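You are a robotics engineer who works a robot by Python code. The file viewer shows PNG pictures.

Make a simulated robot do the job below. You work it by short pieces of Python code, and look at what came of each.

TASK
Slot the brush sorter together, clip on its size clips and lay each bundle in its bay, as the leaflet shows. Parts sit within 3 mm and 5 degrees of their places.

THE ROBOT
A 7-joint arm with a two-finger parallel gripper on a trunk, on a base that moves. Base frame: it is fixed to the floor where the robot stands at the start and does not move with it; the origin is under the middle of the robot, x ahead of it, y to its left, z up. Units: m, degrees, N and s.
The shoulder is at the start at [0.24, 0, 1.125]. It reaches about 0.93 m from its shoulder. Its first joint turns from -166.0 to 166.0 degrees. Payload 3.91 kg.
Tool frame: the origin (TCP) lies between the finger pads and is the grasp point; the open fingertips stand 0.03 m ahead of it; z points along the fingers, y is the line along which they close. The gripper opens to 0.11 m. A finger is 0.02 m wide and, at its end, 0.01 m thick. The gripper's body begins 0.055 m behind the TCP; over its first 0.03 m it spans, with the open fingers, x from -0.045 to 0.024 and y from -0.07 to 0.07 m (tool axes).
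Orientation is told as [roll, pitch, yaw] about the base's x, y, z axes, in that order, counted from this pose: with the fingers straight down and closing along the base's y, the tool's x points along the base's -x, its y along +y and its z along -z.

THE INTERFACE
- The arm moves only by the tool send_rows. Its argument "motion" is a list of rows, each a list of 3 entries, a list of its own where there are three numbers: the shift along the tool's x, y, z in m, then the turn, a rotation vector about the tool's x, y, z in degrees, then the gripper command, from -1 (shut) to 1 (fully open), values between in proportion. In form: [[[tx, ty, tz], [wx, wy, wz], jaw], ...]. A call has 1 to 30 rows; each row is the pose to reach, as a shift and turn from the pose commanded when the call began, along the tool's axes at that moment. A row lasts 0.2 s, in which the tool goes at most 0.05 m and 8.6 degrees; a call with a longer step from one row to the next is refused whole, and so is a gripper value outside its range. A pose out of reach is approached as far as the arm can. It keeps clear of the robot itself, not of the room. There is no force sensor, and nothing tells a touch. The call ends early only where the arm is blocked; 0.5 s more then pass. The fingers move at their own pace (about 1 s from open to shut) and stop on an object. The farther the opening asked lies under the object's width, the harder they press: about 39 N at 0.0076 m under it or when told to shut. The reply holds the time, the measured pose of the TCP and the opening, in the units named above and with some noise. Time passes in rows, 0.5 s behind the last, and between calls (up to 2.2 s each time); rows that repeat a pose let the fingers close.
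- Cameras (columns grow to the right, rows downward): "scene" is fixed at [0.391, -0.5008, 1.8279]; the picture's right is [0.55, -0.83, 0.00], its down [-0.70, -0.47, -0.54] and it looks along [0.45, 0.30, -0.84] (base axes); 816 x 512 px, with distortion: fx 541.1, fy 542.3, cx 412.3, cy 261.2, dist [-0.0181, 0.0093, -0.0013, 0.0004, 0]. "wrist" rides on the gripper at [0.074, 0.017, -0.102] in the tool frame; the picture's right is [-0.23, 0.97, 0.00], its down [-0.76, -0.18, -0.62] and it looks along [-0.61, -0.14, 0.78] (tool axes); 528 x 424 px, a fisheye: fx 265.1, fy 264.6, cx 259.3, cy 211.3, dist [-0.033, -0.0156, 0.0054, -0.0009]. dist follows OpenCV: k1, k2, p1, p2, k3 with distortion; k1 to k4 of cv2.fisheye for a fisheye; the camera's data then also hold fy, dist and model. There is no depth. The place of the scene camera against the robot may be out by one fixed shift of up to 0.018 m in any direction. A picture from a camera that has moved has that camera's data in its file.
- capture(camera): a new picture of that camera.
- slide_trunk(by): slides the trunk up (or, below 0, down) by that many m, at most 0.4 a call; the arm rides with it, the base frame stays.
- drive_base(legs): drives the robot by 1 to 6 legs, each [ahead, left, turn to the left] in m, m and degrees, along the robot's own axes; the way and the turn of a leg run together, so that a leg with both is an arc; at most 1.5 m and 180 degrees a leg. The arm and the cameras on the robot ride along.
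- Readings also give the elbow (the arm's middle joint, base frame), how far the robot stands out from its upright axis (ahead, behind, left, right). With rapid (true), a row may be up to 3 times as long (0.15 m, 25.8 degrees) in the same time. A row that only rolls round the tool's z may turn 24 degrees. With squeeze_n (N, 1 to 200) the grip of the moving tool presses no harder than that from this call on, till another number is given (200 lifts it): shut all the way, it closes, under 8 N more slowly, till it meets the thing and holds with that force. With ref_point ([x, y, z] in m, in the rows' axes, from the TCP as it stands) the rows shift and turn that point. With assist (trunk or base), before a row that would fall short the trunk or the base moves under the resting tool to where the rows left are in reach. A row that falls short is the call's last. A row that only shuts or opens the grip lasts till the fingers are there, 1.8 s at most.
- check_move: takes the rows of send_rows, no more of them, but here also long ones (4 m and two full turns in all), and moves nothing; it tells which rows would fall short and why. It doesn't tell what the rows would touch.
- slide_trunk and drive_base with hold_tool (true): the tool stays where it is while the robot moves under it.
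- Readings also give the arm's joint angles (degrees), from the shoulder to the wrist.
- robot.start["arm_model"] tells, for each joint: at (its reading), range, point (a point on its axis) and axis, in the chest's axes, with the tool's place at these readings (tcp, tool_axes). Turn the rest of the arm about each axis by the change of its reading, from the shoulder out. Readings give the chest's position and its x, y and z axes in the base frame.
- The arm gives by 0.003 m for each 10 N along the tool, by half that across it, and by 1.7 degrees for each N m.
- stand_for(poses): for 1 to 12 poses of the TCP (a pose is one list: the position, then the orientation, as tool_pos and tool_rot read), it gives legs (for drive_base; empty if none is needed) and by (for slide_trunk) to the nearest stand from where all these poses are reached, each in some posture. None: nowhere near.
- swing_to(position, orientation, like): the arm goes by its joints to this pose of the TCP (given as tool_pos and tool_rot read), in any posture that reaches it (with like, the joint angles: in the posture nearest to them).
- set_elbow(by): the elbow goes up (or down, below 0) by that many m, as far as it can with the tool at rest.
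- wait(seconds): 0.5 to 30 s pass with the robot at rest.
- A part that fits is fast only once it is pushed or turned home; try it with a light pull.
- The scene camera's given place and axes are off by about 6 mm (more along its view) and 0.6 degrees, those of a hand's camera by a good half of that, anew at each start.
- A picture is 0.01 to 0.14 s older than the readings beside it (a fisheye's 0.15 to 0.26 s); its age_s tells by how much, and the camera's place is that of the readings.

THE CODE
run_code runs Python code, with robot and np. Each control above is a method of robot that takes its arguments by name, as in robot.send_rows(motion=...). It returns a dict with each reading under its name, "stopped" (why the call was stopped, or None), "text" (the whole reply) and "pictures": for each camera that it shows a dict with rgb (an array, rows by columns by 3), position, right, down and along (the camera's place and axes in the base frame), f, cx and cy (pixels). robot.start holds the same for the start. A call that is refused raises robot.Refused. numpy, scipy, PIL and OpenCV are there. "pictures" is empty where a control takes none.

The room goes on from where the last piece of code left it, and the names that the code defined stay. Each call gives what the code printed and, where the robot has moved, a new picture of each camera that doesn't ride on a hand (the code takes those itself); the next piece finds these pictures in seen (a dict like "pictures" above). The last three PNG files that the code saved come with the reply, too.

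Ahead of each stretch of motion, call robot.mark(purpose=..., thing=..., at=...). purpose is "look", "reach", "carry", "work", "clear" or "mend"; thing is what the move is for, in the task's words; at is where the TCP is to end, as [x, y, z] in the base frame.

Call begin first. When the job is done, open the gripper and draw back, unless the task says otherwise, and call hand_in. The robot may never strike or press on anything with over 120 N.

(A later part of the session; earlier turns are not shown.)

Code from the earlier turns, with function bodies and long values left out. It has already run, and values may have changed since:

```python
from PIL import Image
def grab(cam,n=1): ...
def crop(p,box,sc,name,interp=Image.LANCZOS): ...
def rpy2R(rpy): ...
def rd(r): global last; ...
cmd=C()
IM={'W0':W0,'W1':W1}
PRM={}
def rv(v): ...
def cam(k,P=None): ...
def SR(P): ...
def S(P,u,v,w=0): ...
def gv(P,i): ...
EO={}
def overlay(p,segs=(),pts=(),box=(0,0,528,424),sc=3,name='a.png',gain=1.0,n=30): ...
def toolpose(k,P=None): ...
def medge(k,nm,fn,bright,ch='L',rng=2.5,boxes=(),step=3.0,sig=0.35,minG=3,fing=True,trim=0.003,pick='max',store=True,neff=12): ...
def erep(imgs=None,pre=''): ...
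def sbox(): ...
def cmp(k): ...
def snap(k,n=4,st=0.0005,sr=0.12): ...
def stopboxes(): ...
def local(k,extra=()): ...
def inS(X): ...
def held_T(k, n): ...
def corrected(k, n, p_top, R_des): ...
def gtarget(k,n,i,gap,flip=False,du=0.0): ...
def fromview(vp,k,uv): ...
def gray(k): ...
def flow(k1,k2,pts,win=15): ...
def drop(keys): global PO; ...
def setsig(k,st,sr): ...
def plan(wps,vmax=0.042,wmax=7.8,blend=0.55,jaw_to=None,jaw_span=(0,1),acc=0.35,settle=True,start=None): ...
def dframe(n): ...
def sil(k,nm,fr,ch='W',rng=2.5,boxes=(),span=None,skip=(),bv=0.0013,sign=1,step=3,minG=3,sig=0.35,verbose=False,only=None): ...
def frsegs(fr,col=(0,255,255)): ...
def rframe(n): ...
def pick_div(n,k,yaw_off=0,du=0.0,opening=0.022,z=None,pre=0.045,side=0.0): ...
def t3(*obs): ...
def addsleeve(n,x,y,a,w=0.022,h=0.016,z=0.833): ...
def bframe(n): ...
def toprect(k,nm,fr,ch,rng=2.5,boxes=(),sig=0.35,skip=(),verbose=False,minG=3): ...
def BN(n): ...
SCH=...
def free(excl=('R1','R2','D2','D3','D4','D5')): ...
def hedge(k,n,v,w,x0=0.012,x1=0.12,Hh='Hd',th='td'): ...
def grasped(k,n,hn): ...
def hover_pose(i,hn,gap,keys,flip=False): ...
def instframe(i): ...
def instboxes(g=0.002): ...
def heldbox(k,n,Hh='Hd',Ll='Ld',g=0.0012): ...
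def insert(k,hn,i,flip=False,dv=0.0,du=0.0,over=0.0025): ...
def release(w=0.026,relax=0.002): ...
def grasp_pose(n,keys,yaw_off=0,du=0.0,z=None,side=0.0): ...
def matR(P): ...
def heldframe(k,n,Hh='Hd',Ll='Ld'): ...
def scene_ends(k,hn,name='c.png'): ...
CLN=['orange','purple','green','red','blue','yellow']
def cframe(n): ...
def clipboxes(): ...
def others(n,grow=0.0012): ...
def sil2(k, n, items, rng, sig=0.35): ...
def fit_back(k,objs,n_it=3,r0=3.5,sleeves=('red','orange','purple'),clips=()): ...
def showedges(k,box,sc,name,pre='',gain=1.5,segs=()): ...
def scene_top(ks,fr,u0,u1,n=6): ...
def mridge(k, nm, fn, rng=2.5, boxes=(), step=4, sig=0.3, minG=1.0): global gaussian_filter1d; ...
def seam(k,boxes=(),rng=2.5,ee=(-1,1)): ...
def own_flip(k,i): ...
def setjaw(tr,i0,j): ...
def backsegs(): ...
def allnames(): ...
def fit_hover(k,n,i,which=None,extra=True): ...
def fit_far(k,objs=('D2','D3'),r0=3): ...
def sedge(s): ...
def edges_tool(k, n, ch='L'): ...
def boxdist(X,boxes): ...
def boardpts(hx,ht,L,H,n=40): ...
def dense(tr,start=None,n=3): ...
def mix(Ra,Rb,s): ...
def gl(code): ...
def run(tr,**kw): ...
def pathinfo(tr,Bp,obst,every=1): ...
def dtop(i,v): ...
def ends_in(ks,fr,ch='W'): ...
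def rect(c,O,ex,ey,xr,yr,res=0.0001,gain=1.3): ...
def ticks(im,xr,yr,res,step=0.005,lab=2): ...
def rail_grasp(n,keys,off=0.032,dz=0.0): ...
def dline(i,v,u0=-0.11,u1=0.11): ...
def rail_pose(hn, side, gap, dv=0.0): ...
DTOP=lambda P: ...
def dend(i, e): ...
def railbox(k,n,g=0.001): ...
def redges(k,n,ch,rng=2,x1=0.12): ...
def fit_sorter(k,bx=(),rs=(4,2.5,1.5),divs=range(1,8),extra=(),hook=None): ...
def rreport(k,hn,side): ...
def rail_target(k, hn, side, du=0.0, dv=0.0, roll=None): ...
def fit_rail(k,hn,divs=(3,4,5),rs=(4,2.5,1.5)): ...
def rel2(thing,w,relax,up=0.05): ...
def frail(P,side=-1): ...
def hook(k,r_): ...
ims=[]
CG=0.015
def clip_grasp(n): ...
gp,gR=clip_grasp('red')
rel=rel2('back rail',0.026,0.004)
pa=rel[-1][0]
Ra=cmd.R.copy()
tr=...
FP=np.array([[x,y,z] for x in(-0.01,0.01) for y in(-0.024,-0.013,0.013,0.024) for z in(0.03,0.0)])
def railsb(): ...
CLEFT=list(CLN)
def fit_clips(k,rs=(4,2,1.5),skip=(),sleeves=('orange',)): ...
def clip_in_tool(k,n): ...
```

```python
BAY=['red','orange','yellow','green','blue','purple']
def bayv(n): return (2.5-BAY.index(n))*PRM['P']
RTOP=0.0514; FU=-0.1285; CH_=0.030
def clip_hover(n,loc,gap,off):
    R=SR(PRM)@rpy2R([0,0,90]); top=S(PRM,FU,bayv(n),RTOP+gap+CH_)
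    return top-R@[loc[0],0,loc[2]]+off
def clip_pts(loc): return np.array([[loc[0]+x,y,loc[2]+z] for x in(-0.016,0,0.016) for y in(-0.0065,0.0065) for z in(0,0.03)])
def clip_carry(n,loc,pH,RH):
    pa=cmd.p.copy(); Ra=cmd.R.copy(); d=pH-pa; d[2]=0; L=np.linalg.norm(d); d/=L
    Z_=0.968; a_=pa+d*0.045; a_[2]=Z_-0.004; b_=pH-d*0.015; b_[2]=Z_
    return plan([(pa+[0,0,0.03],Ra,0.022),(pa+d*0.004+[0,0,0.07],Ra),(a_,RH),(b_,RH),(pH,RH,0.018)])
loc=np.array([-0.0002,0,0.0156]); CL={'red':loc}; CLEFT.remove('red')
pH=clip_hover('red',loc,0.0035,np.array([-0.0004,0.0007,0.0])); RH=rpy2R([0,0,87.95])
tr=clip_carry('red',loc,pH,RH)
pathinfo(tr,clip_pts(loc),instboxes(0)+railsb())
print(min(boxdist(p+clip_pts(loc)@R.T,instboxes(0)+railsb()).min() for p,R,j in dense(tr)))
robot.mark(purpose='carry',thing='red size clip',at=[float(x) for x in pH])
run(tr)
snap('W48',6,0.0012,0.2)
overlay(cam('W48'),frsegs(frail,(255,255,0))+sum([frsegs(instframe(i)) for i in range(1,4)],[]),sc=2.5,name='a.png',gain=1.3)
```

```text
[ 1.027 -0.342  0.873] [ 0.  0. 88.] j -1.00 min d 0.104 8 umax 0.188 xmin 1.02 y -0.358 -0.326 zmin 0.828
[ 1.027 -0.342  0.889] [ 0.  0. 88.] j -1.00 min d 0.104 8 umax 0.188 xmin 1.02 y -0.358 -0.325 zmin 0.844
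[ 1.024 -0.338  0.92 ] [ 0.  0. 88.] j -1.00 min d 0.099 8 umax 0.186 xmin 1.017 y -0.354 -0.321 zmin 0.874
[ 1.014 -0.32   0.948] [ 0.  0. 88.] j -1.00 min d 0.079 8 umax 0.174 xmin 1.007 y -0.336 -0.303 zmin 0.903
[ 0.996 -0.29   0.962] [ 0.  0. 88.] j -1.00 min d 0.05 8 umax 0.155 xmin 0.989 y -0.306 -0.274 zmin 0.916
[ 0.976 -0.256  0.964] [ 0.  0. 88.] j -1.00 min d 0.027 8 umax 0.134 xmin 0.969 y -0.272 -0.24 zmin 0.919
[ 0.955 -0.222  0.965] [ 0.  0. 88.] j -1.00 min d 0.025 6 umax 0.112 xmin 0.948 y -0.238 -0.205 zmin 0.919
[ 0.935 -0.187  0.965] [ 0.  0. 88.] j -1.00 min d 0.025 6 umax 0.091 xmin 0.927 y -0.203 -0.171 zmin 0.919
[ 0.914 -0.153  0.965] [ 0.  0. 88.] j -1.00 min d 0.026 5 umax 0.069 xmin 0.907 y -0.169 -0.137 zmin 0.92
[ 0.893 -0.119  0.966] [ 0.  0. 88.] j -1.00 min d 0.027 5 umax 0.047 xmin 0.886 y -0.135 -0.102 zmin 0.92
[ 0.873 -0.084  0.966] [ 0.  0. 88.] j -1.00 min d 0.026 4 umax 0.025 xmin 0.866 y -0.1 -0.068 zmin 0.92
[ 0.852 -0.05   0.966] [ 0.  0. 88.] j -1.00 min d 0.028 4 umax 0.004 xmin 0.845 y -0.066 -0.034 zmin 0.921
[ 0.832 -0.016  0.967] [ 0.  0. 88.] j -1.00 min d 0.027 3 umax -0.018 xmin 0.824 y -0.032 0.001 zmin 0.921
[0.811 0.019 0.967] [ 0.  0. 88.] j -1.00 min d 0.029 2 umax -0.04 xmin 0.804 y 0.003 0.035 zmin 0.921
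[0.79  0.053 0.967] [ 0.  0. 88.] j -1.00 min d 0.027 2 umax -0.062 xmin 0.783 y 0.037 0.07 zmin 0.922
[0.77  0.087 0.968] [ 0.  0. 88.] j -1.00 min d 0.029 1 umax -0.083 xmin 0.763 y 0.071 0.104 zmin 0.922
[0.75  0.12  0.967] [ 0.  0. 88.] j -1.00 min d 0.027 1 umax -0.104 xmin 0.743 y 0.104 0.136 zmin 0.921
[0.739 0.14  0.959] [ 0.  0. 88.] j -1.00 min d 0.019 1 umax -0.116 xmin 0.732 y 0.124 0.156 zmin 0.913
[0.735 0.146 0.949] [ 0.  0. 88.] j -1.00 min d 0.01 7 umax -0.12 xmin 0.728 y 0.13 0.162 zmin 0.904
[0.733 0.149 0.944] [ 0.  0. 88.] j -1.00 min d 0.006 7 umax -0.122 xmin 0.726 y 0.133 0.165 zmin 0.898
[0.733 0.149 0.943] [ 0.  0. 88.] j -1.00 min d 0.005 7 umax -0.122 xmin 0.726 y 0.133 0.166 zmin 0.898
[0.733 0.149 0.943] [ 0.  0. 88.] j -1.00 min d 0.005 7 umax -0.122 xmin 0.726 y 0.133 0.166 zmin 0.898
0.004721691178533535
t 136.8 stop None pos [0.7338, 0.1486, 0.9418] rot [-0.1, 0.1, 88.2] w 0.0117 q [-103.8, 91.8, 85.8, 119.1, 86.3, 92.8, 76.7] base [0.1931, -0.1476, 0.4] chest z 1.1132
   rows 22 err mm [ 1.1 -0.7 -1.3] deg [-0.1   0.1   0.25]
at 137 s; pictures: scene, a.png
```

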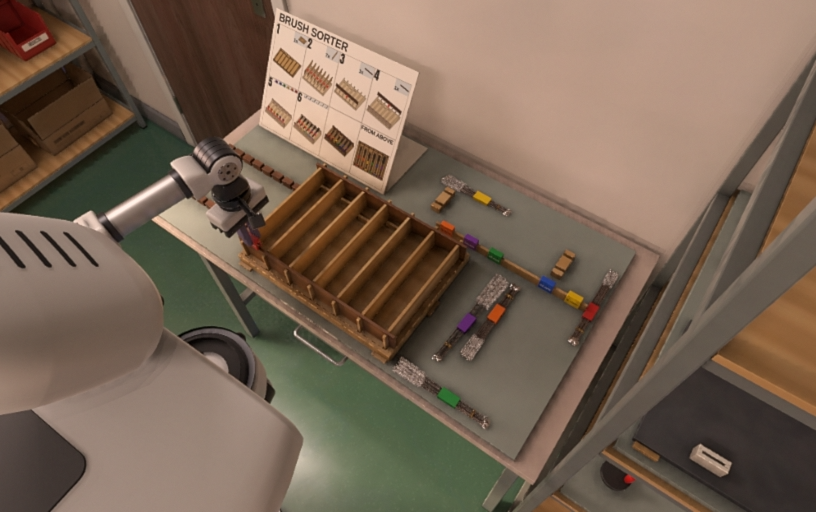

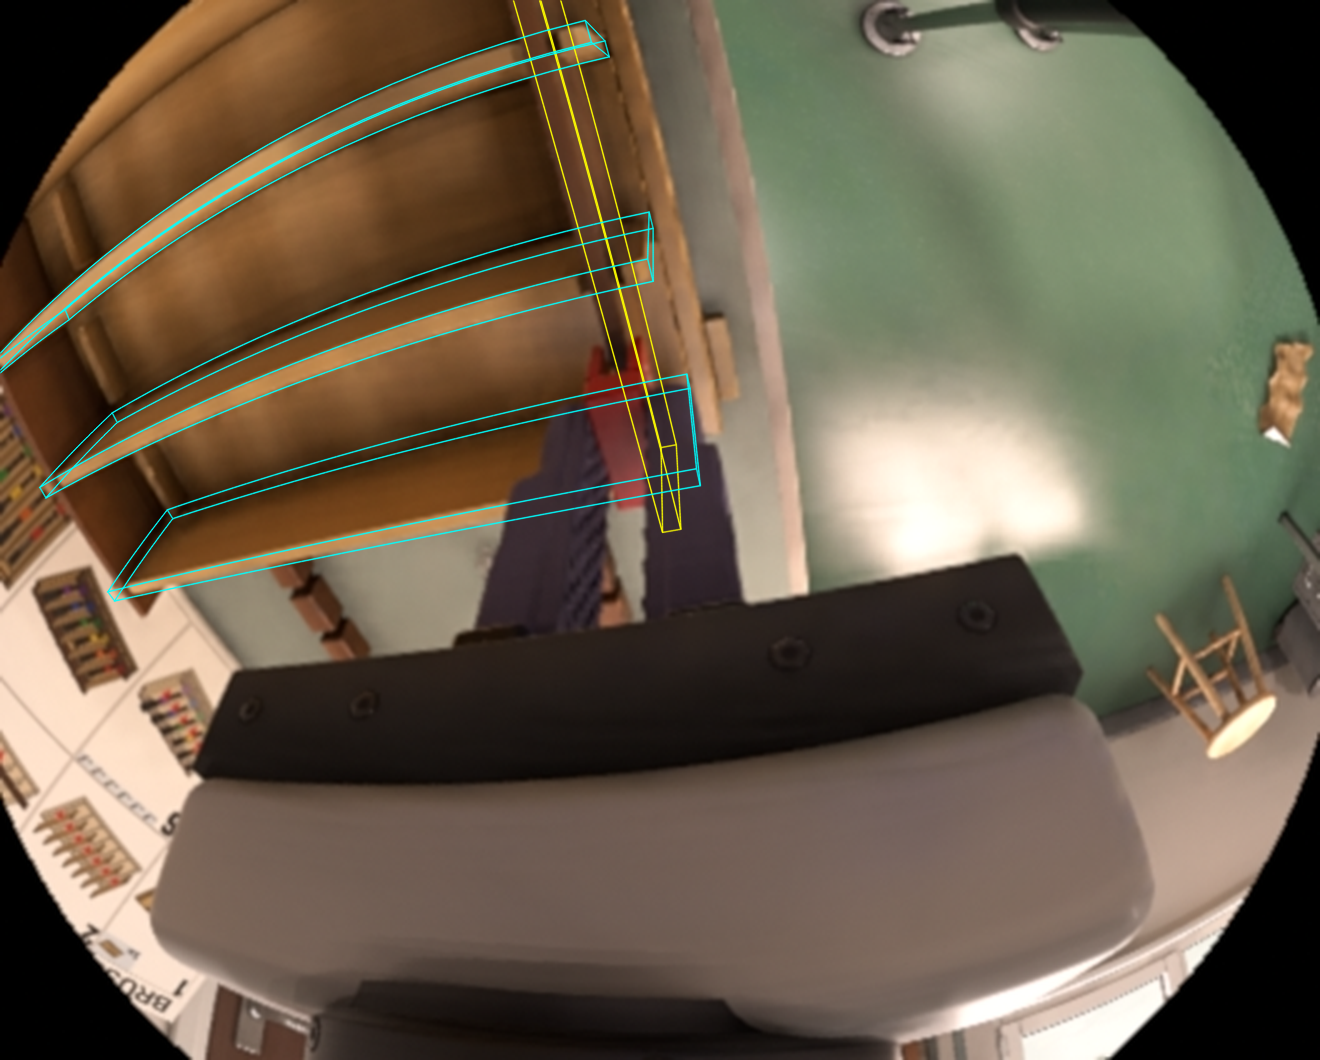

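```python
def clipbox(k,n,g=0.001):
    t_,R_=toolpose(k); l=CL[n]; return (t_+R_@[l[0],0,l[2]+0.015],R_,np.array([0.016,0.0065,0.015])+g)
def fit_front(k,n,rs=(4,2.5,1.5)):
    cb=[clipbox(k,n)]+[placed_box(m) for m in PLACED]
    def hk(k,r_):
        EO.pop((k,'seam+1'),None)
        for i in range(1,8):
            if (k,'dt%d+1'%i) in EO and (cam(k)['position']-S(PRM,0,gv(PRM,i),0))@SR(PRM)[:,1]>0: EO.pop((k,'dt%d+1'%i))
        bx=instboxes(0.001)+cb
        medge(k,'BRbot',lambda P:(S(P,0.128-P['tr']/2,-0.2,0.001),S(P,0.128-P['tr']/2,0.2,0.001)),SR(PRM)@[-1,0,0],'L',r_,bx+stopboxes(),sig=1.0)
    fit_sorter(k,cb+[(c,R,h+0.001) for c,R,h in [frail(PRM,-1)]],rs=rs,hook=hk)
PLACED=[]
def placed_box(m): return (S(PRM,FU,bayv(m),RTOP+0.009-0.015),SR(PRM),np.array([0.0075,0.017,0.016]))
def creport(k,n):
    t_,R_=toolpose(k); l=CL[n]
    for x in(-0.016,0,0.016):
        X=inS(t_+R_@[l[0]+x,0,l[2]+0.03]); print('clip foot du,dv,gap',((X-[FU,bayv(n)-x,RTOP])*1000).round(2))
k='W48'; fit_front(k,'red'); creport(k,'red')
showedges(k,(180,0,310,220),6,'a.png',gain=1.8)
xr=(-0.155,-0.105); yr=(bayv('red')-0.11,bayv('red')+0.01)
im=rect(cam(k),S(PRM,0,0,RTOP),SR(PRM)[:,0],SR(PRM)[:,1],xr,yr,0.0001,gain=2.0); Image.fromarray(ticks(im,xr,yr,0.0001,0.001,5)).save('b.png')
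```

```text
W48 fit [0.7333 0.1479 0.9431] [-0.13  0.02 88.29] | read [ 0.5  0.7 -1.3] [-0.08  0.03 -0.09] | cmd [-0.6  1.3 -0. ] [ 0.02  0.13 -0.34]
W48/dt1-1 n48 0.00±0.12 | W48/dt1+1 n39 0.03±0.17 | W48/dt2-1 n70 -0.08±0.08 | W48/dt2+1 n65 0.00±0.09 | W48/dt3-1 n75 0.03±0.13 | W48/seam-1 n26 -0.01±0.29 | W48/BRbot n20 -1.16±1.21 | 
clip foot du,dv,gap [ 0.27 -0.66  3.49]
clip foot du,dv,gap [ 0.33 -0.66  3.51]
clip foot du,dv,gap [ 0.39 -0.66  3.52]
at 137 s; pictures: a.png, b.png
```

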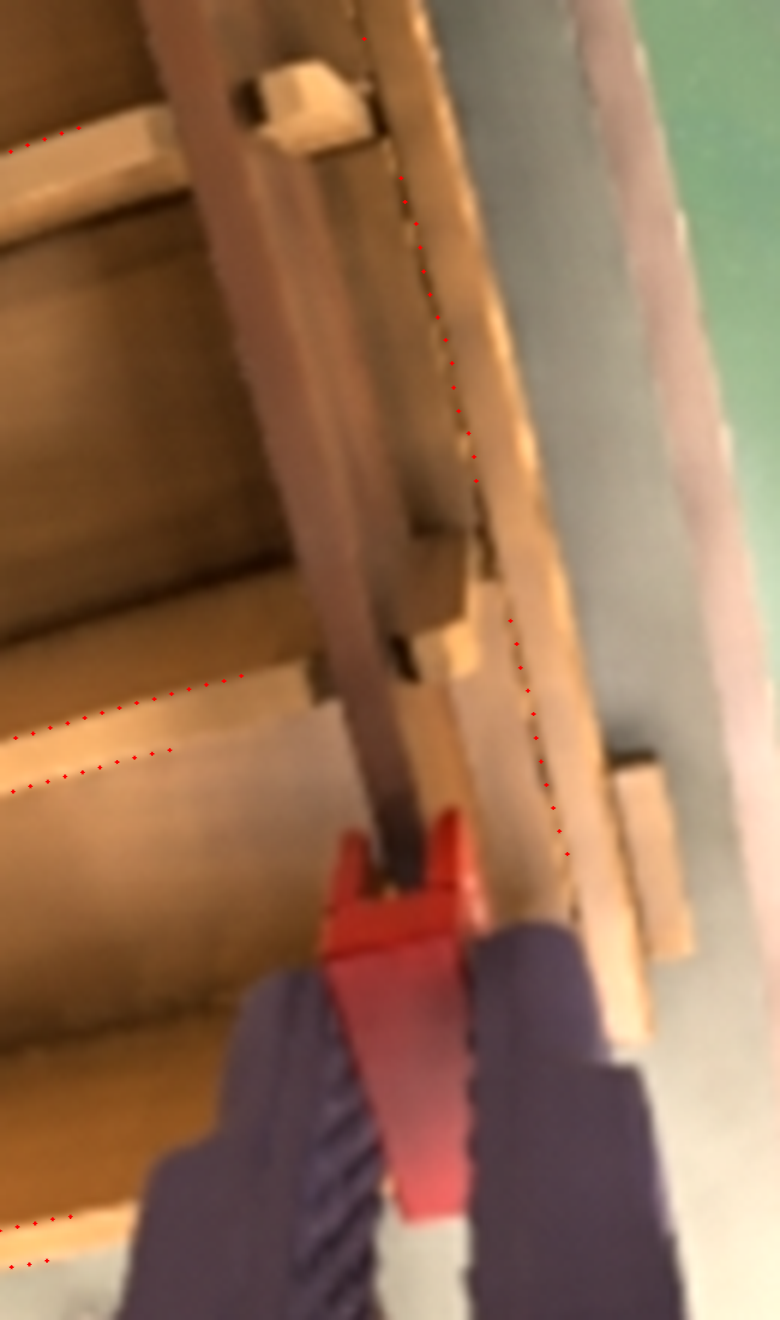

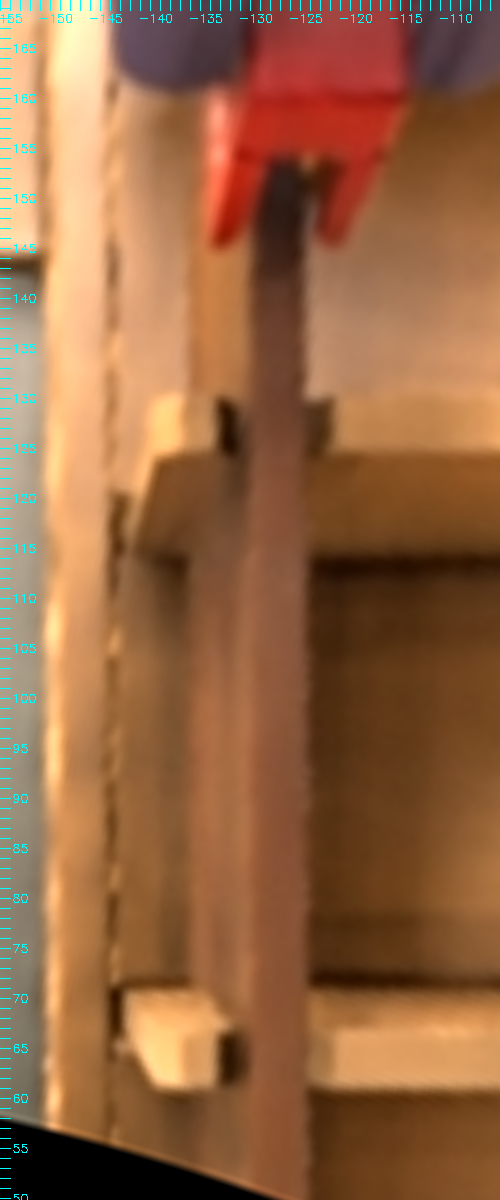

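```python
def clip_insert(n,du,dv,gap,over=0.004,dyaw=0.0):
    p=cmd.p+SR(PRM)@[du,dv,0]-[0,0,gap]; R=rv([0,0,np.radians(dyaw)])@cmd.R
    z0=last['tool_pos'][2]-gap
    robot.mark(purpose='work',thing=n+' size clip',at=[float(x) for x in p-[0,0,0.021]])
    r=run([(p-[0,0,d],R,-1) for d in(-0.001,0.003,0.010,0.017,0.021+over-0.001,0.021+over)])
    print('depth mm',round((z0-r['tool_pos'][2])*1000,1))
clip_insert('red',0.0007,0.0006,0.0035,dyaw=-0.15)
snap('W49',4,0.0012,0.2); k='W49'; fit_front(k,'red'); creport(k,'red')
crop(IM[k],(200,90,300,220),9,'a.png')
```

```text
t 138.1 stop None pos [0.7337, 0.1497, 0.9184] rot [-0.2, 0.0, 87.7] w 0.0117 q [-103.8, 88.4, 88.8, 119.2, 90.9, 91.6, 77.3] base [0.1931, -0.1476, 0.4] chest z 1.1199
   rows 6 err mm [ 0.2 -0.1  3.8] deg [-0.2  0.  -0.1]
depth mm 19.9
W49 fit [0.7342 0.1485 0.921 ] [-0.11 -0.07 87.78] | read [-0.5  1.2 -2.6] [-0.08 -0.09 -0.08] | cmd [-0.8  1.3 -6.4] [-0.07  0.11  0.02]
W49/dt1-1 n48 0.04±0.11 | W49/dt1+1 n32 0.03±0.16 | W49/dt2-1 n72 -0.07±0.10 | W49/dt2+1 n61 0.10±0.13 | W49/dt3-1 n72 -0.07±0.11 | W49/seam-1 n26 0.01±0.24 | W49/BRbot n3 0.79±0.10 | 
clip foot du,dv,gap [  1.35   0.04 -18.63]
clip foot du,dv,gap [  1.27   0.04 -18.65]
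clip foot du,dv,gap [  1.19   0.04 -18.66]
at 138 s; pictures: scene, a.png
```

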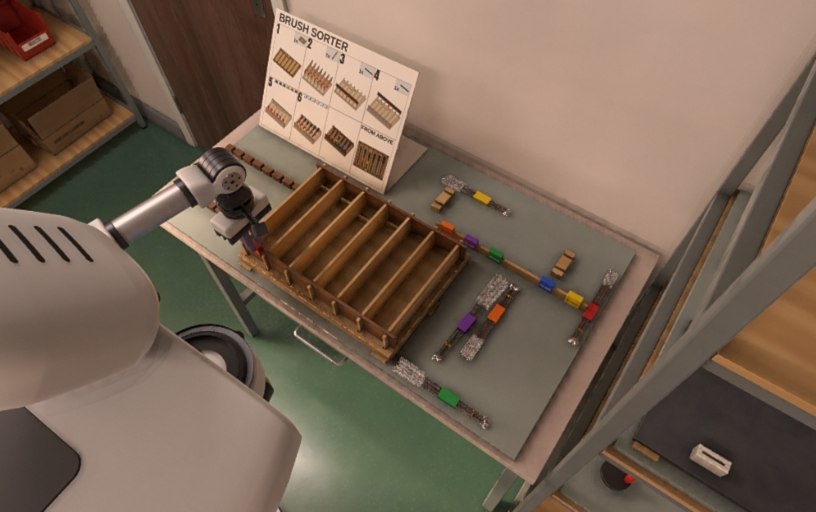

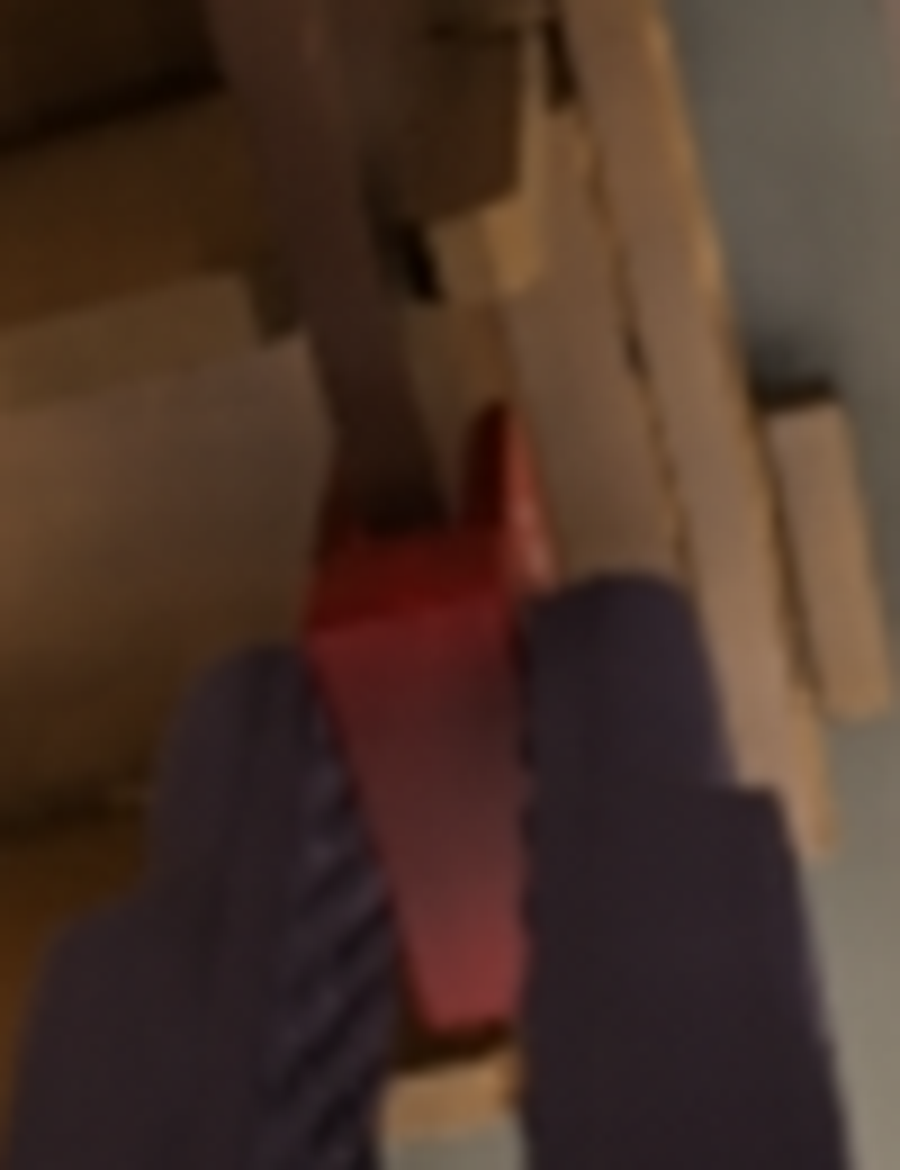

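```python
pc=cmd.p.copy()
run([(pc-[0,0,0.004],cmd.R,-1),(pc-[0,0,0.007],cmd.R,-1)])
snap('W50',4,0.0012,0.2); k='W50'; fit_front(k,'red'); creport(k,'red')
a_=np.hstack([IM[k]['rgb'][90:220,200:300] for k in('W47','W49','W50')]); crop(np.clip(a_*1.6,0,255).astype(np.uint8),(0,0,300,130),6,'a.png')
```

```text
t 138.7 stop None pos [0.7336, 0.1497, 0.9182] rot [-0.3, -0.1, 87.7] w 0.0117 q [-103.8, 88.4, 89.0, 119.1, 91.0, 91.5, 77.4] base [0.1931, -0.1476, 0.4] chest z 1.1208
   rows 2 err mm [ 0.1 -0.1 10.6] deg [-0.3 -0.1 -0.1]
W50 fit [0.7342 0.1486 0.9184] [-0.21 -0.13 87.79] | read [-0.6  1.1 -0.2] [-0.03 -0.09 -0.09] | cmd [ -0.7   1.2 -10.7] [-0.12  0.22  0.01]
W50/dt1-1 n48 0.05±0.08 | W50/dt1+1 n31 0.09±0.18 | W50/dt2-1 n73 -0.13±0.09 | W50/dt2+1 n62 0.10±0.14 | W50/dt3-1 n72 -0.02±0.10 | W50/seam-1 n25 0.03±0.21 | W50/BRbot n3 0.74±0.18 | 
clip foot du,dv,gap [  1.37   0.13 -21.23]
clip foot du,dv,gap [  1.29   0.13 -21.26]
clip foot du,dv,gap [  1.21   0.13 -21.28]
at 139 s; pictures: scene, a.png
```

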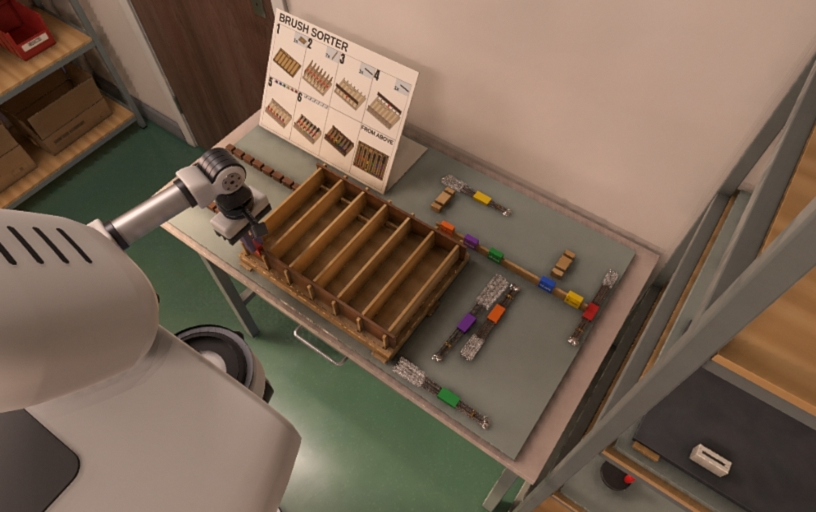

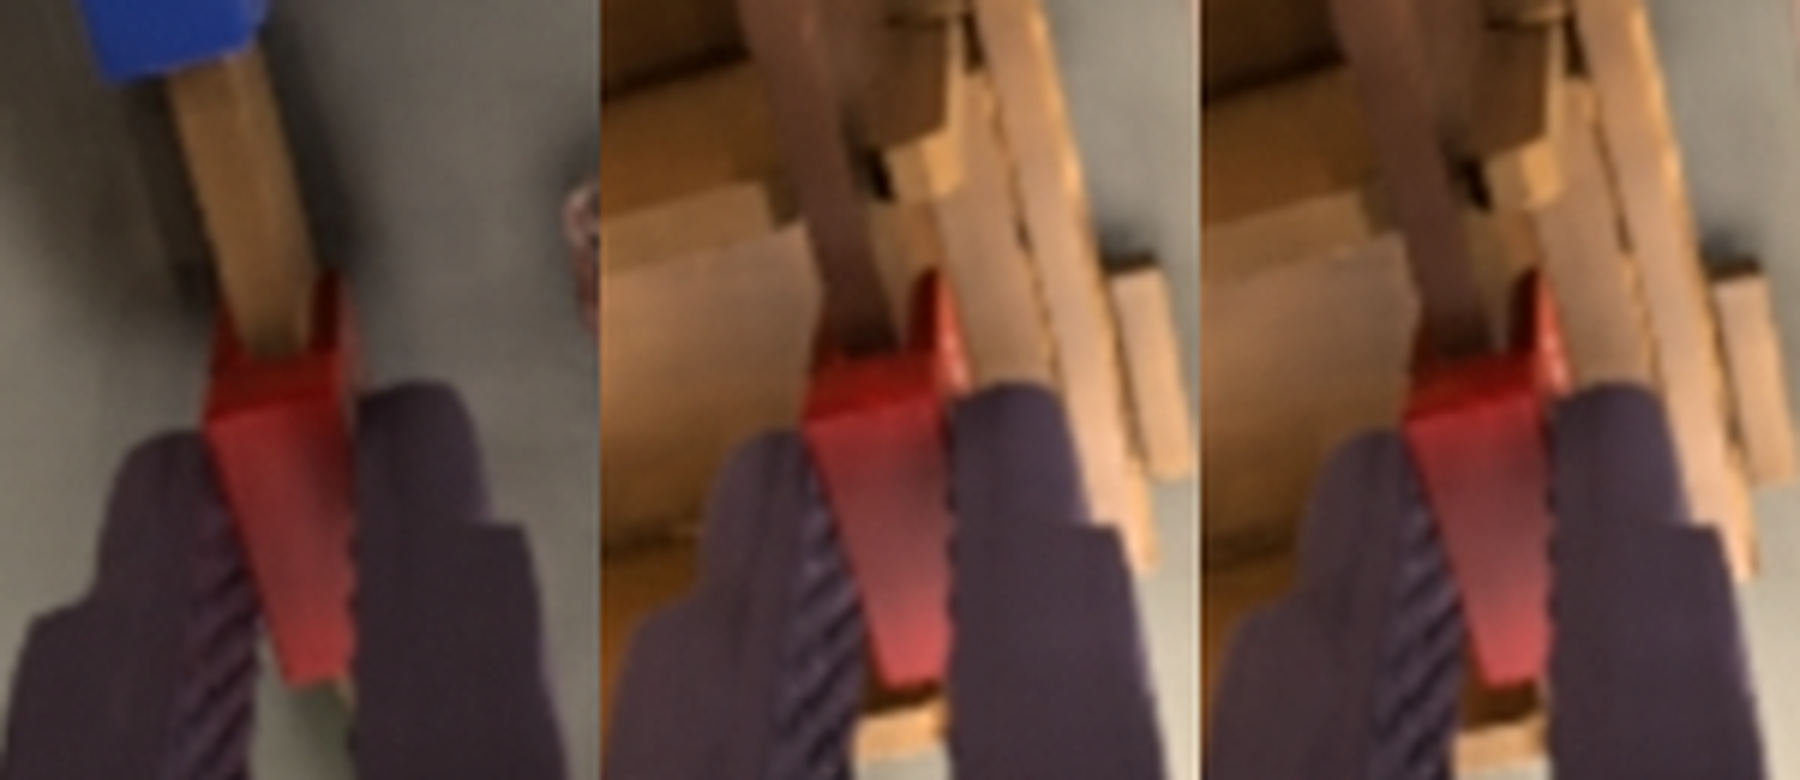

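```python
ph=cmd.p+[0,0,0.0107]   # home, without load
run([(ph,cmd.R,-1),(ph+[0,0,0.003],cmd.R,-1)])
```

```text
t 139.4 stop None pos [0.7336, 0.1496, 0.9207] rot [-0.1, 0.1, 87.7] w 0.0117 q [-103.8, 88.8, 88.5, 119.2, 90.3, 91.8, 77.3] base [0.1931, -0.1476, 0.4] chest z 1.1215
   rows 2 err mm [ 0.1 -0.2 -0.6] deg [-0.1  0.1 -0.1]
at 139 s; pictures: scene
```

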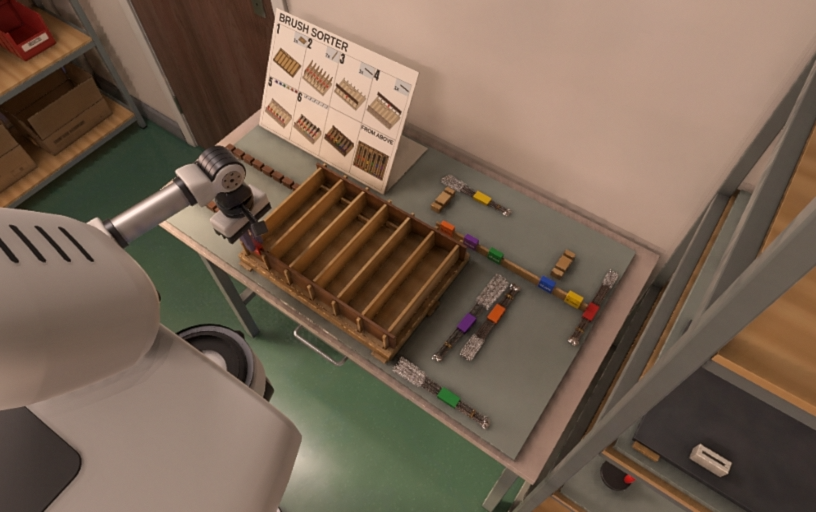

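```python
snap('W51',6,0.0012,0.2); k='W51'; fit_front(k,'red'); creport(k,'red')
ims=[]
for kk in('W48','W50','W51'):
    xr=(-0.150,-0.110); yr=(bayv('red')-0.11,bayv('red')+0.01)
    im=rect(cam(kk),S(PRM,0,0,RTOP),SR(PRM)[:,0],SR(PRM)[:,1],xr,yr,0.0001,gain=2.2); ims.append(ticks(im,xr,yr,0.0001,0.001,5))
Image.fromarray(np.hstack(ims)).save('a.png')
for kk in('W48','W50','W51'):
    print(kk,[medge(kk,'x',lambda P:(S(P,-0.1245,v0,RTOP),S(P,-0.1245,v1,RTOP)),SR(PRM)@[s_,0,0],'L',2,store=False,fing=False,step=1.5,trim=0.001,minG=1) for v0,v1,s_ in((0.133,0.141,1),(0.085,0.110,-1))])
```

```text
W51 fit [0.7345 0.1487 0.9188] [ 0.07  0.05 87.83] | read [-0.9  0.9  1.9] [-0.06 -0.17 -0.13] | cmd [-1.1  1.1  2.5] [ 0.05 -0.07 -0.03]
W51/dt1-1 n48 0.07±0.07 | W51/dt1+1 n28 0.06±0.19 | W51/dt2-1 n73 -0.17±0.08 | W51/dt2+1 n61 0.03±0.13 | W51/dt3-1 n72 0.05±0.08 | W51/seam-1 n25 0.04±0.20 | W51/BRbot n3 0.72±0.20 | 
clip foot du,dv,gap [  1.49   0.1  -20.83]
clip foot du,dv,gap [  1.42   0.1  -20.81]
clip foot du,dv,gap [  1.35   0.11 -20.79]
W48 [(6, 0.08, 0.06), (24, -0.36, 0.24)]
W50 [(7, 0.59, 0.43), (28, -0.54, 0.19)]
W51 [(7, 0.97, 0.35), (28, -1.12, 0.21)]
at 139 s; pictures: a.png
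```

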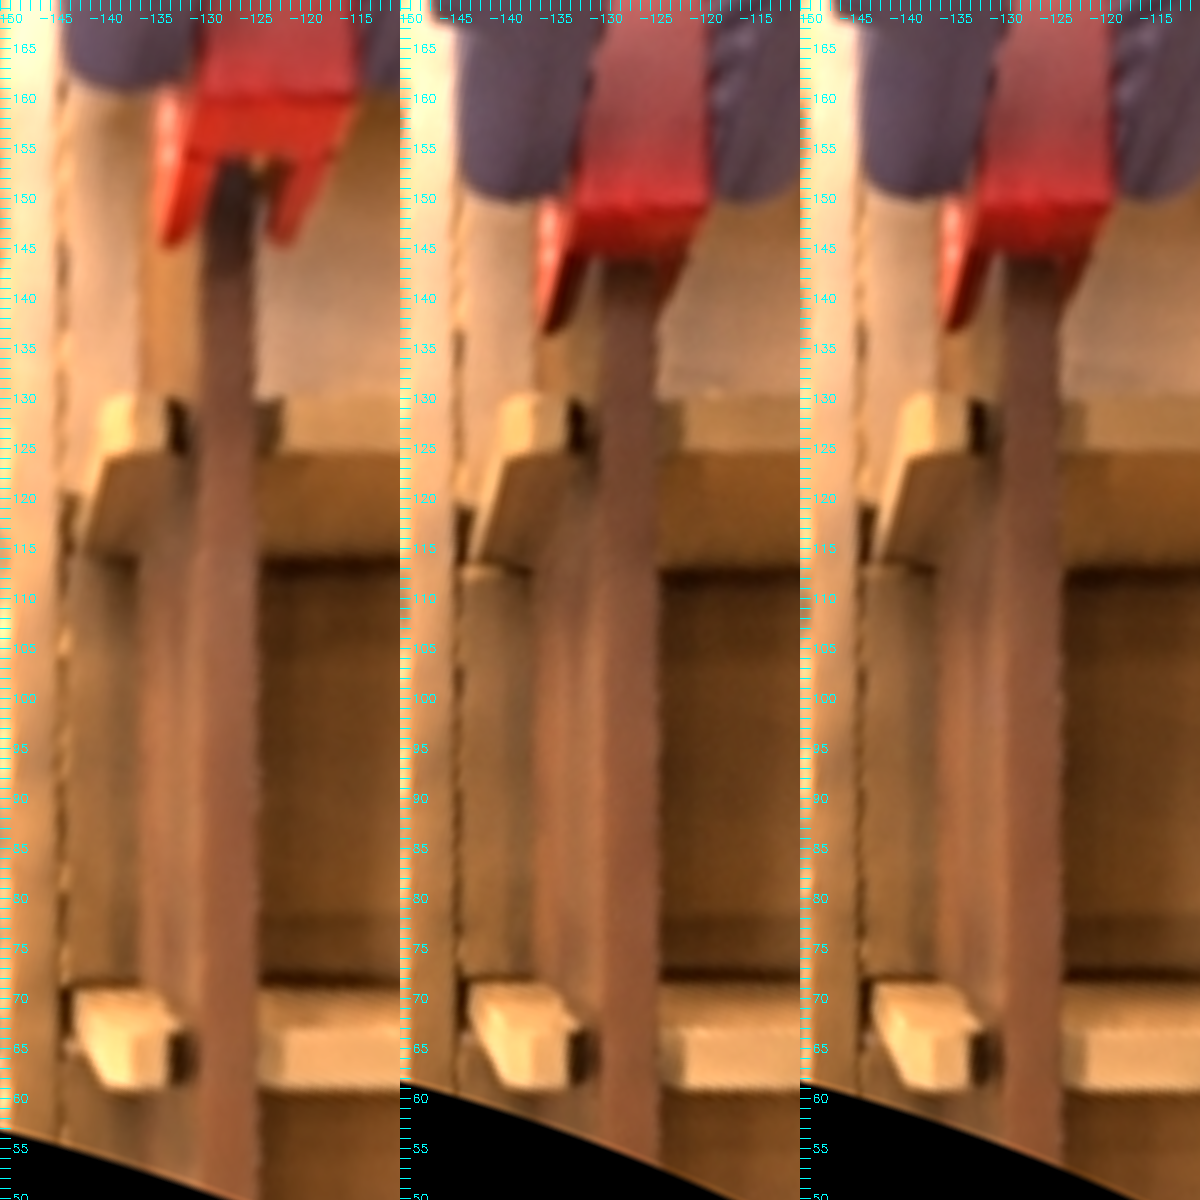

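```python
FU=-0.1274
def clip_grasp(n):
    return np.array([PRM['C'+n+'_x'],PRM['C'+n+'_y'],PRM['cz']+CG])+GOFF,rpy2R([0,0,87.95])
GOFF=np.array([-0.0011,0.0008,0.0005])
def to_clip(n,start):
    gp,gR=clip_grasp(n); pa=start[0]; d=gp-pa; d[2]=0; d/=np.linalg.norm(d); Z_=0.95
    a_=pa+d*0.02; a_[2]=Z_; b_=gp-d*0.02; b_[2]=Z_
    near=gp[1]>-0.25
    if not near: b_=gp-d*0.06; b_[2]=Z_-0.004
    wp=[(pa+[0,0,0.022],start[1]),(a_,gR),(b_,gR),(gp+[0,0,0.06 if near else 0.05],gR),(gp,gR,0.022)]
    return gp,plan(wp,start=start)
def fpts(w): return np.array([[x,s*y,z] for x in(-0.01,0.01) for s in(-1,1) for y,z in((w/2,0.03),(w/2+0.01,0.03),(w/2+0.016,0.005),(w/2,0.005))])
def obstacles(): return instboxes(0)+railsb()+sbox()+[placed_box(m) for m in PLACED]
def mind(tr,pts,ob,start=None,skip=0): return min(boxdist(p+pts@R.T,ob).min() for p,R,j in dense(tr,start)[skip:])
robot.mark(purpose='work',thing='red size clip',at=[float(x) for x in ph])
run([(ph-[0,0,0.005],cmd.R,-1)])
PLACED.append('red')
rel=rel2('red size clip',0.025,0.0045)
gp,tr=to_clip('orange',rel[-1])
pathinfo(tr,fpts(0.025),obstacles()); m=mind(tr,fpts(0.025),obstacles(),rel[-1],6); print(m); assert m>0.004
run(rel)
robot.mark(purpose='reach',thing='orange size clip',at=[float(x) for x in gp])
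run(tr); snap('W52',4,0.0012,0.2)
overlay(cam('W52'),backsegs(),sc=2.5,name='a.png',gain=1.3)
```

```text
t 139.9 stop None pos [0.7348, 0.1494, 0.9183] rot [-0.2, 0.0, 87.7] w 0.0117 q [-103.8, 88.5, 89.0, 119.1, 90.8, 91.5, 77.3] base [0.193, -0.1476, 0.4] chest z 1.1209
   rows 1 err mm [ 1.3 -0.4  5. ] deg [-0.2  0.  -0.1]
[0.737 0.146 0.929] [ 0.  0. 88.] j -0.55 min d 0.002 10 umax -0.096 xmin 0.708 y 0.135 0.158 zmin 0.899
[0.749 0.135 0.944] [ 0.  0. 88.] j -0.55 min d 0.01 10 umax -0.084 xmin 0.72 y 0.124 0.146 zmin 0.914
[0.775 0.108 0.95 ] [ 0.  0. 88.] j -0.55 min d 0.023 10 umax -0.057 xmin 0.746 y 0.097 0.119 zmin 0.92
[0.804 0.08  0.95 ] [ 0.  0. 88.] j -0.55 min d 0.03 2 umax -0.027 xmin 0.775 y 0.069 0.091 zmin 0.92
[0.832 0.051 0.95 ] [ 0.  0. 88.] j -0.55 min d 0.026 2 umax 0.002 xmin 0.803 y 0.04 0.062 zmin 0.92
[0.861 0.022 0.95 ] [ 0.  0. 88.] j -0.55 min d 0.029 2 umax 0.032 xmin 0.832 y 0.011 0.033 zmin 0.92
[ 0.89  -0.007  0.95 ] [ 0.  0. 88.] j -0.55 min d 0.026 3 umax 0.062 xmin 0.861 y -0.018 0.004 zmin 0.92
[ 0.918 -0.035  0.95 ] [ 0.  0. 88.] j -0.55 min d 0.026 3 umax 0.091 xmin 0.889 y -0.046 -0.024 zmin 0.92
[ 0.947 -0.064  0.95 ] [ 0.  0. 88.] j -0.55 min d 0.026 4 umax 0.121 xmin 0.918 y -0.075 -0.053 zmin 0.92
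[ 0.976 -0.093  0.95 ] [ 0.  0. 88.] j -0.55 min d 0.026 4 umax 0.15 xmin 0.947 y -0.104 -0.082 zmin 0.92
[ 1.004 -0.121  0.948] [ 0.  0. 88.] j -0.55 min d 0.025 8 umax 0.179 xmin 0.975 y -0.132 -0.11 zmin 0.918
[ 1.025 -0.142  0.934] [ 0.  0. 88.] j -0.55 min d 0.014 5 umax 0.201 xmin 0.996 y -0.153 -0.131 zmin 0.904
[ 1.032 -0.15   0.91 ] [ 0.  0. 88.] j -0.55 min d 0.017 5 umax 0.209 xmin 1.003 y -0.161 -0.139 zmin 0.88
[ 1.033 -0.15   0.889] [ 0.  0. 88.] j -0.55 min d 0.014 5 umax 0.21 xmin 1.004 y -0.161 -0.139 zmin 0.859
[ 1.033 -0.15   0.874] [ 0.  0. 88.] j -0.55 min d 0.01 9 umax 0.21 xmin 1.004 y -0.161 -0.139 zmin 0.844
[ 1.033 -0.15   0.866] [ 0.  0. 88.] j -0.55 min d 0.01 9 umax 0.21 xmin 1.004 y -0.161 -0.139 zmin 0.836
[ 1.033 -0.15   0.865] [ 0.  0. 88.] j -0.55 min d 0.01 9 umax 0.21 xmin 1.004 y -0.161 -0.139 zmin 0.835
[ 1.033 -0.15   0.865] [ 0.  0. 88.] j -0.55 min d 0.01 9 umax 0.21 xmin 1.004 y -0.161 -0.139 zmin 0.835
0.009622948598354886
t 140.6 stop None pos [0.7349, 0.1495, 0.9184] rot [-0.1, 0.0, 87.7] w 0.0249 q [-103.8, 88.7, 88.9, 119.2, 90.6, 91.5, 77.3] base [0.1931, -0.1476, 0.4] chest z 1.1189
   rows 2 err mm [ 1.4 -0.3  0.6] deg [-0.1  0.  -0.1]
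t 144.4 stop None pos [1.0337, -0.1495, 0.8644] rot [-0.1, 0.0, 87.7] w 0.0249 q [-38.6, 86.4, 93.3, 78.0, 92.9, 85.9, 53.1] base [0.1931, -0.1476, 0.4] chest z 1.1191
   rows 18 err mm [ 0.9  0.7 -0.8] deg [-0.1   0.   -0.25]
at 144 s; pictures: scene, a.png
```

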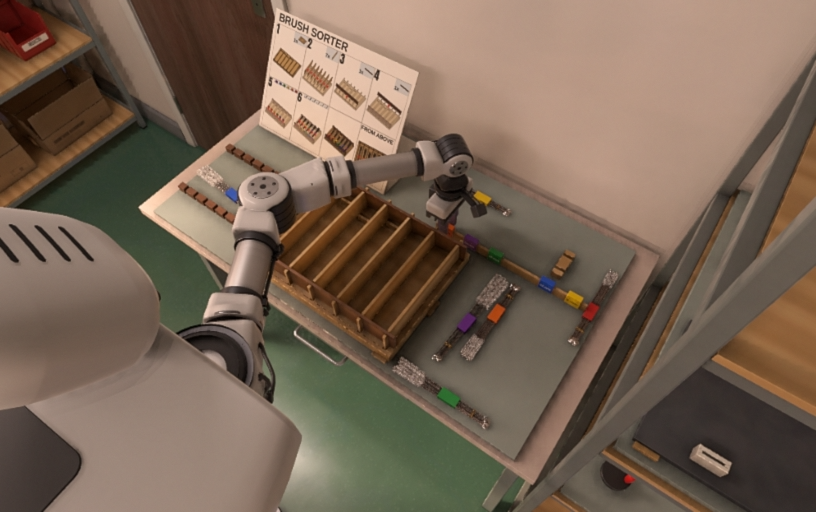

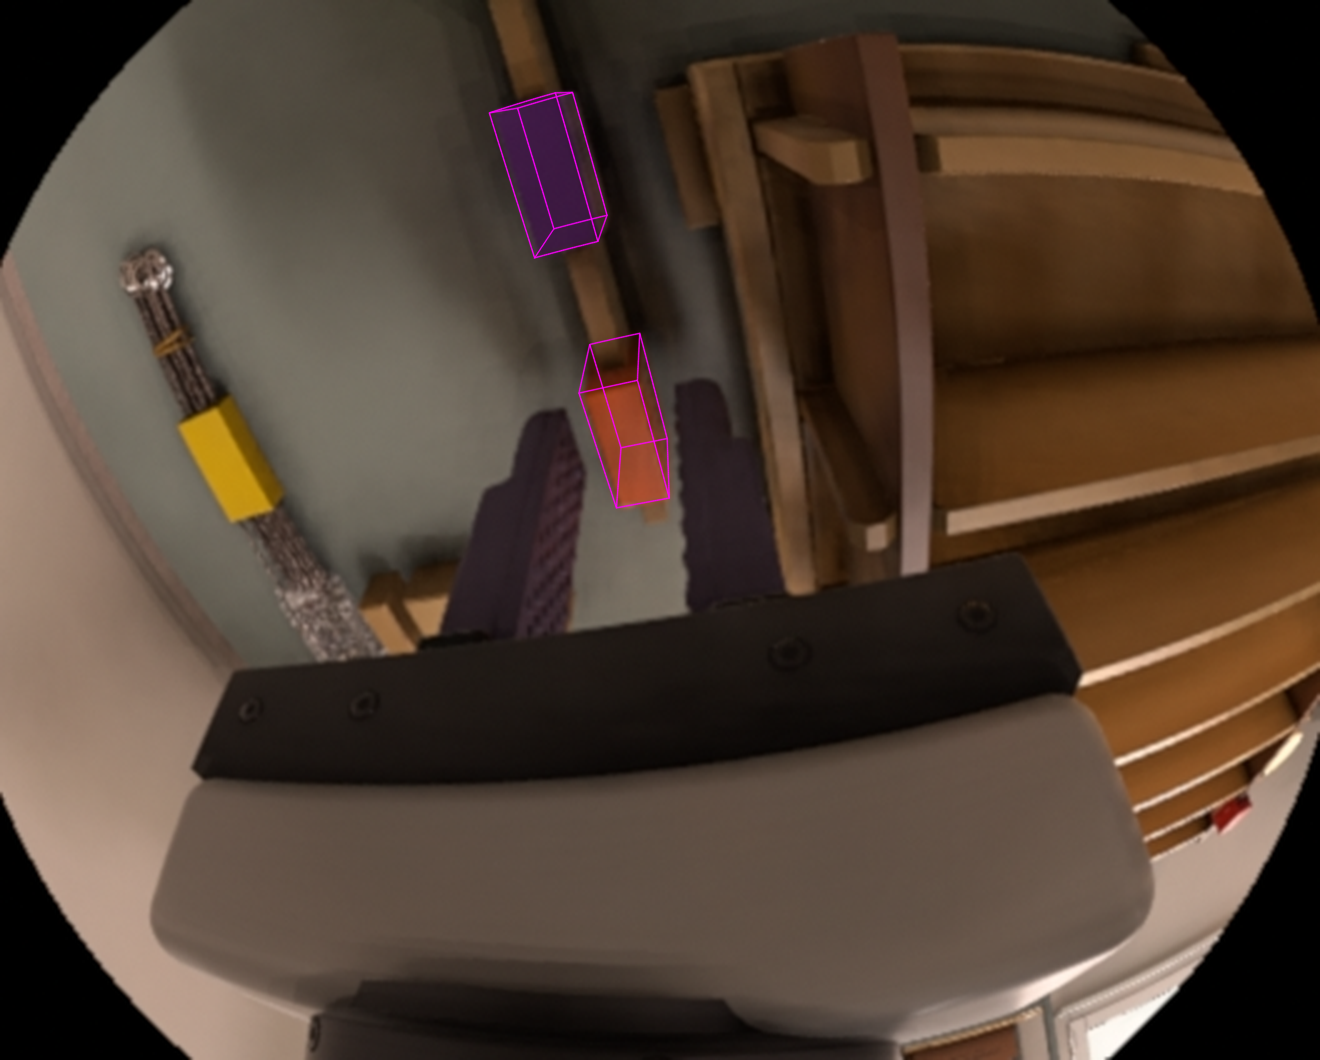

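```python
def clip_carry(n,loc,pH,RH):
    pa=cmd.p.copy(); Ra=cmd.R.copy(); d=pH-pa; d[2]=0; d/=np.linalg.norm(d); Z_=0.968
    near=pa[1]>-0.3
    a_=pa+d*(0.03 if near else 0.045); a_[2]=Z_-(0 if near else 0.004); b_=pH-d*0.012; b_[2]=Z_
    return plan([(pa+[0,0,0.03],Ra,0.022),(pa+d*0.002+[0,0,0.092 if near else 0.07],Ra),(a_,RH),(b_,RH),(pH,RH,0.018)])
HOFF=np.array([-0.0007,0.0012,0.0])
def do_clip_carry(n,k0,k1):
    fit_clips(k0,sleeves=() if PRM['C'+n+'_y']>-0.25 else ('orange',)); loc=clip_in_tool(k0,n); print('in tool',(loc*1000).round(2)); assert abs(loc[1])<0.0025 and abs(loc[0])<0.003
    CL[n]=loc; CLEFT.remove(n)
    robot.mark(purpose='reach',thing=n+' size clip',at=[float(x) for x in cmd.p])
    r=run([(cmd.p,cmd.R,-1)]); assert 0.0105<r['width']<0.0135
    pH=clip_hover(n,loc,0.0035,HOFF); RH=rpy2R([0,0,87.9])
    tr=clip_carry(n,loc,pH,RH); pts=np.r_[clip_pts(loc),fpts(0.012)]
    m=mind(tr[:-5],pts,obstacles()),mind(tr,pts,obstacles()); print('clear',m); assert m[0]>0.009 and m[1]>0.003
    robot.mark(purpose='carry',thing=n+' size clip',at=[float(x) for x in pH])
    run(tr); snap(k1,6,0.0012,0.2); look_clip(k1,n)
def look_clip(k,n):
    fit_front(k,n); creport(k,n)
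    xr=(-0.150,-0.105); yr=(bayv(n)-0.06,bayv(n)+0.012)
    im=rect(cam(k),S(PRM,0,0,RTOP),SR(PRM)[:,0],SR(PRM)[:,1],xr,yr,0.0001,gain=2.0); Image.fromarray(ticks(im,xr,yr,0.0001,0.001,5)).save('b.png')
do_clip_carry('orange','W52','W53')
IM['S_53']=grab('scene',4); crop(IM['W53'],(120,0,340,260),4,'a.png')
```

```text
W52 fit [ 1.0343 -0.1502  0.8645] [-0.17  0.05 87.7 ] | read [-0.6  0.7 -0.1] [ 0.06  0.07 -0.  ] | cmd [-1.5 -0.   0.6] [0.06 0.17 0.25]
in tool [ 0.82  0.41 14.88]
t 145.2 stop None pos [1.0338, -0.1494, 0.8643] rot [-0.1, 0.0, 87.7] w 0.0119 q [-38.6, 86.4, 93.3, 77.9, 92.9, 85.9, 53.1] base [0.1931, -0.1476, 0.4] chest z 1.1191
   rows 1 err mm [ 1.   0.8 -0.9] deg [-0.1   0.   -0.25]
clear (np.float64(0.016118491768148037), np.float64(0.0046647314898114745))
t 149.0 stop None pos [0.7325, 0.0865, 0.9416] rot [-0.1, 0.0, 87.7] w 0.0119 q [-101.3, 88.6, 85.5, 127.3, 88.4, 94.3, 66.6] base [0.1931, -0.1476, 0.4] chest z 1.1242
   rows 18 err mm [ 1.1 -0.3 -0.8] deg [-0.1  0.  -0.2]
W53 fit [0.7323 0.0862 0.9431] [-0.13 -0.16 87.75] | read [ 0.2  0.3 -1.5] [-0.16  0.04 -0.05] | cmd [-0.9  0.6 -0.8] [-0.16  0.14  0.15]
W53/dt2-1 n48 -0.04±0.09 | W53/dt2+1 n45 0.04±0.09 | W53/dt3-1 n71 -0.05±0.11 | W53/dt3+1 n64 0.05±0.10 | W53/dt4-1 n75 -0.02±0.13 | W53/seam-1 n26 0.10±0.35 | W53/BRbot n20 0.77±1.10 | 
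clip foot du,dv,gap [0.42 0.69 4.3 ]
clip foot du,dv,gap [0.33 0.69 4.26]
clip foot du,dv,gap [0.23 0.69 4.22]
at 149 s; pictures: scene, b.png, a.png
```

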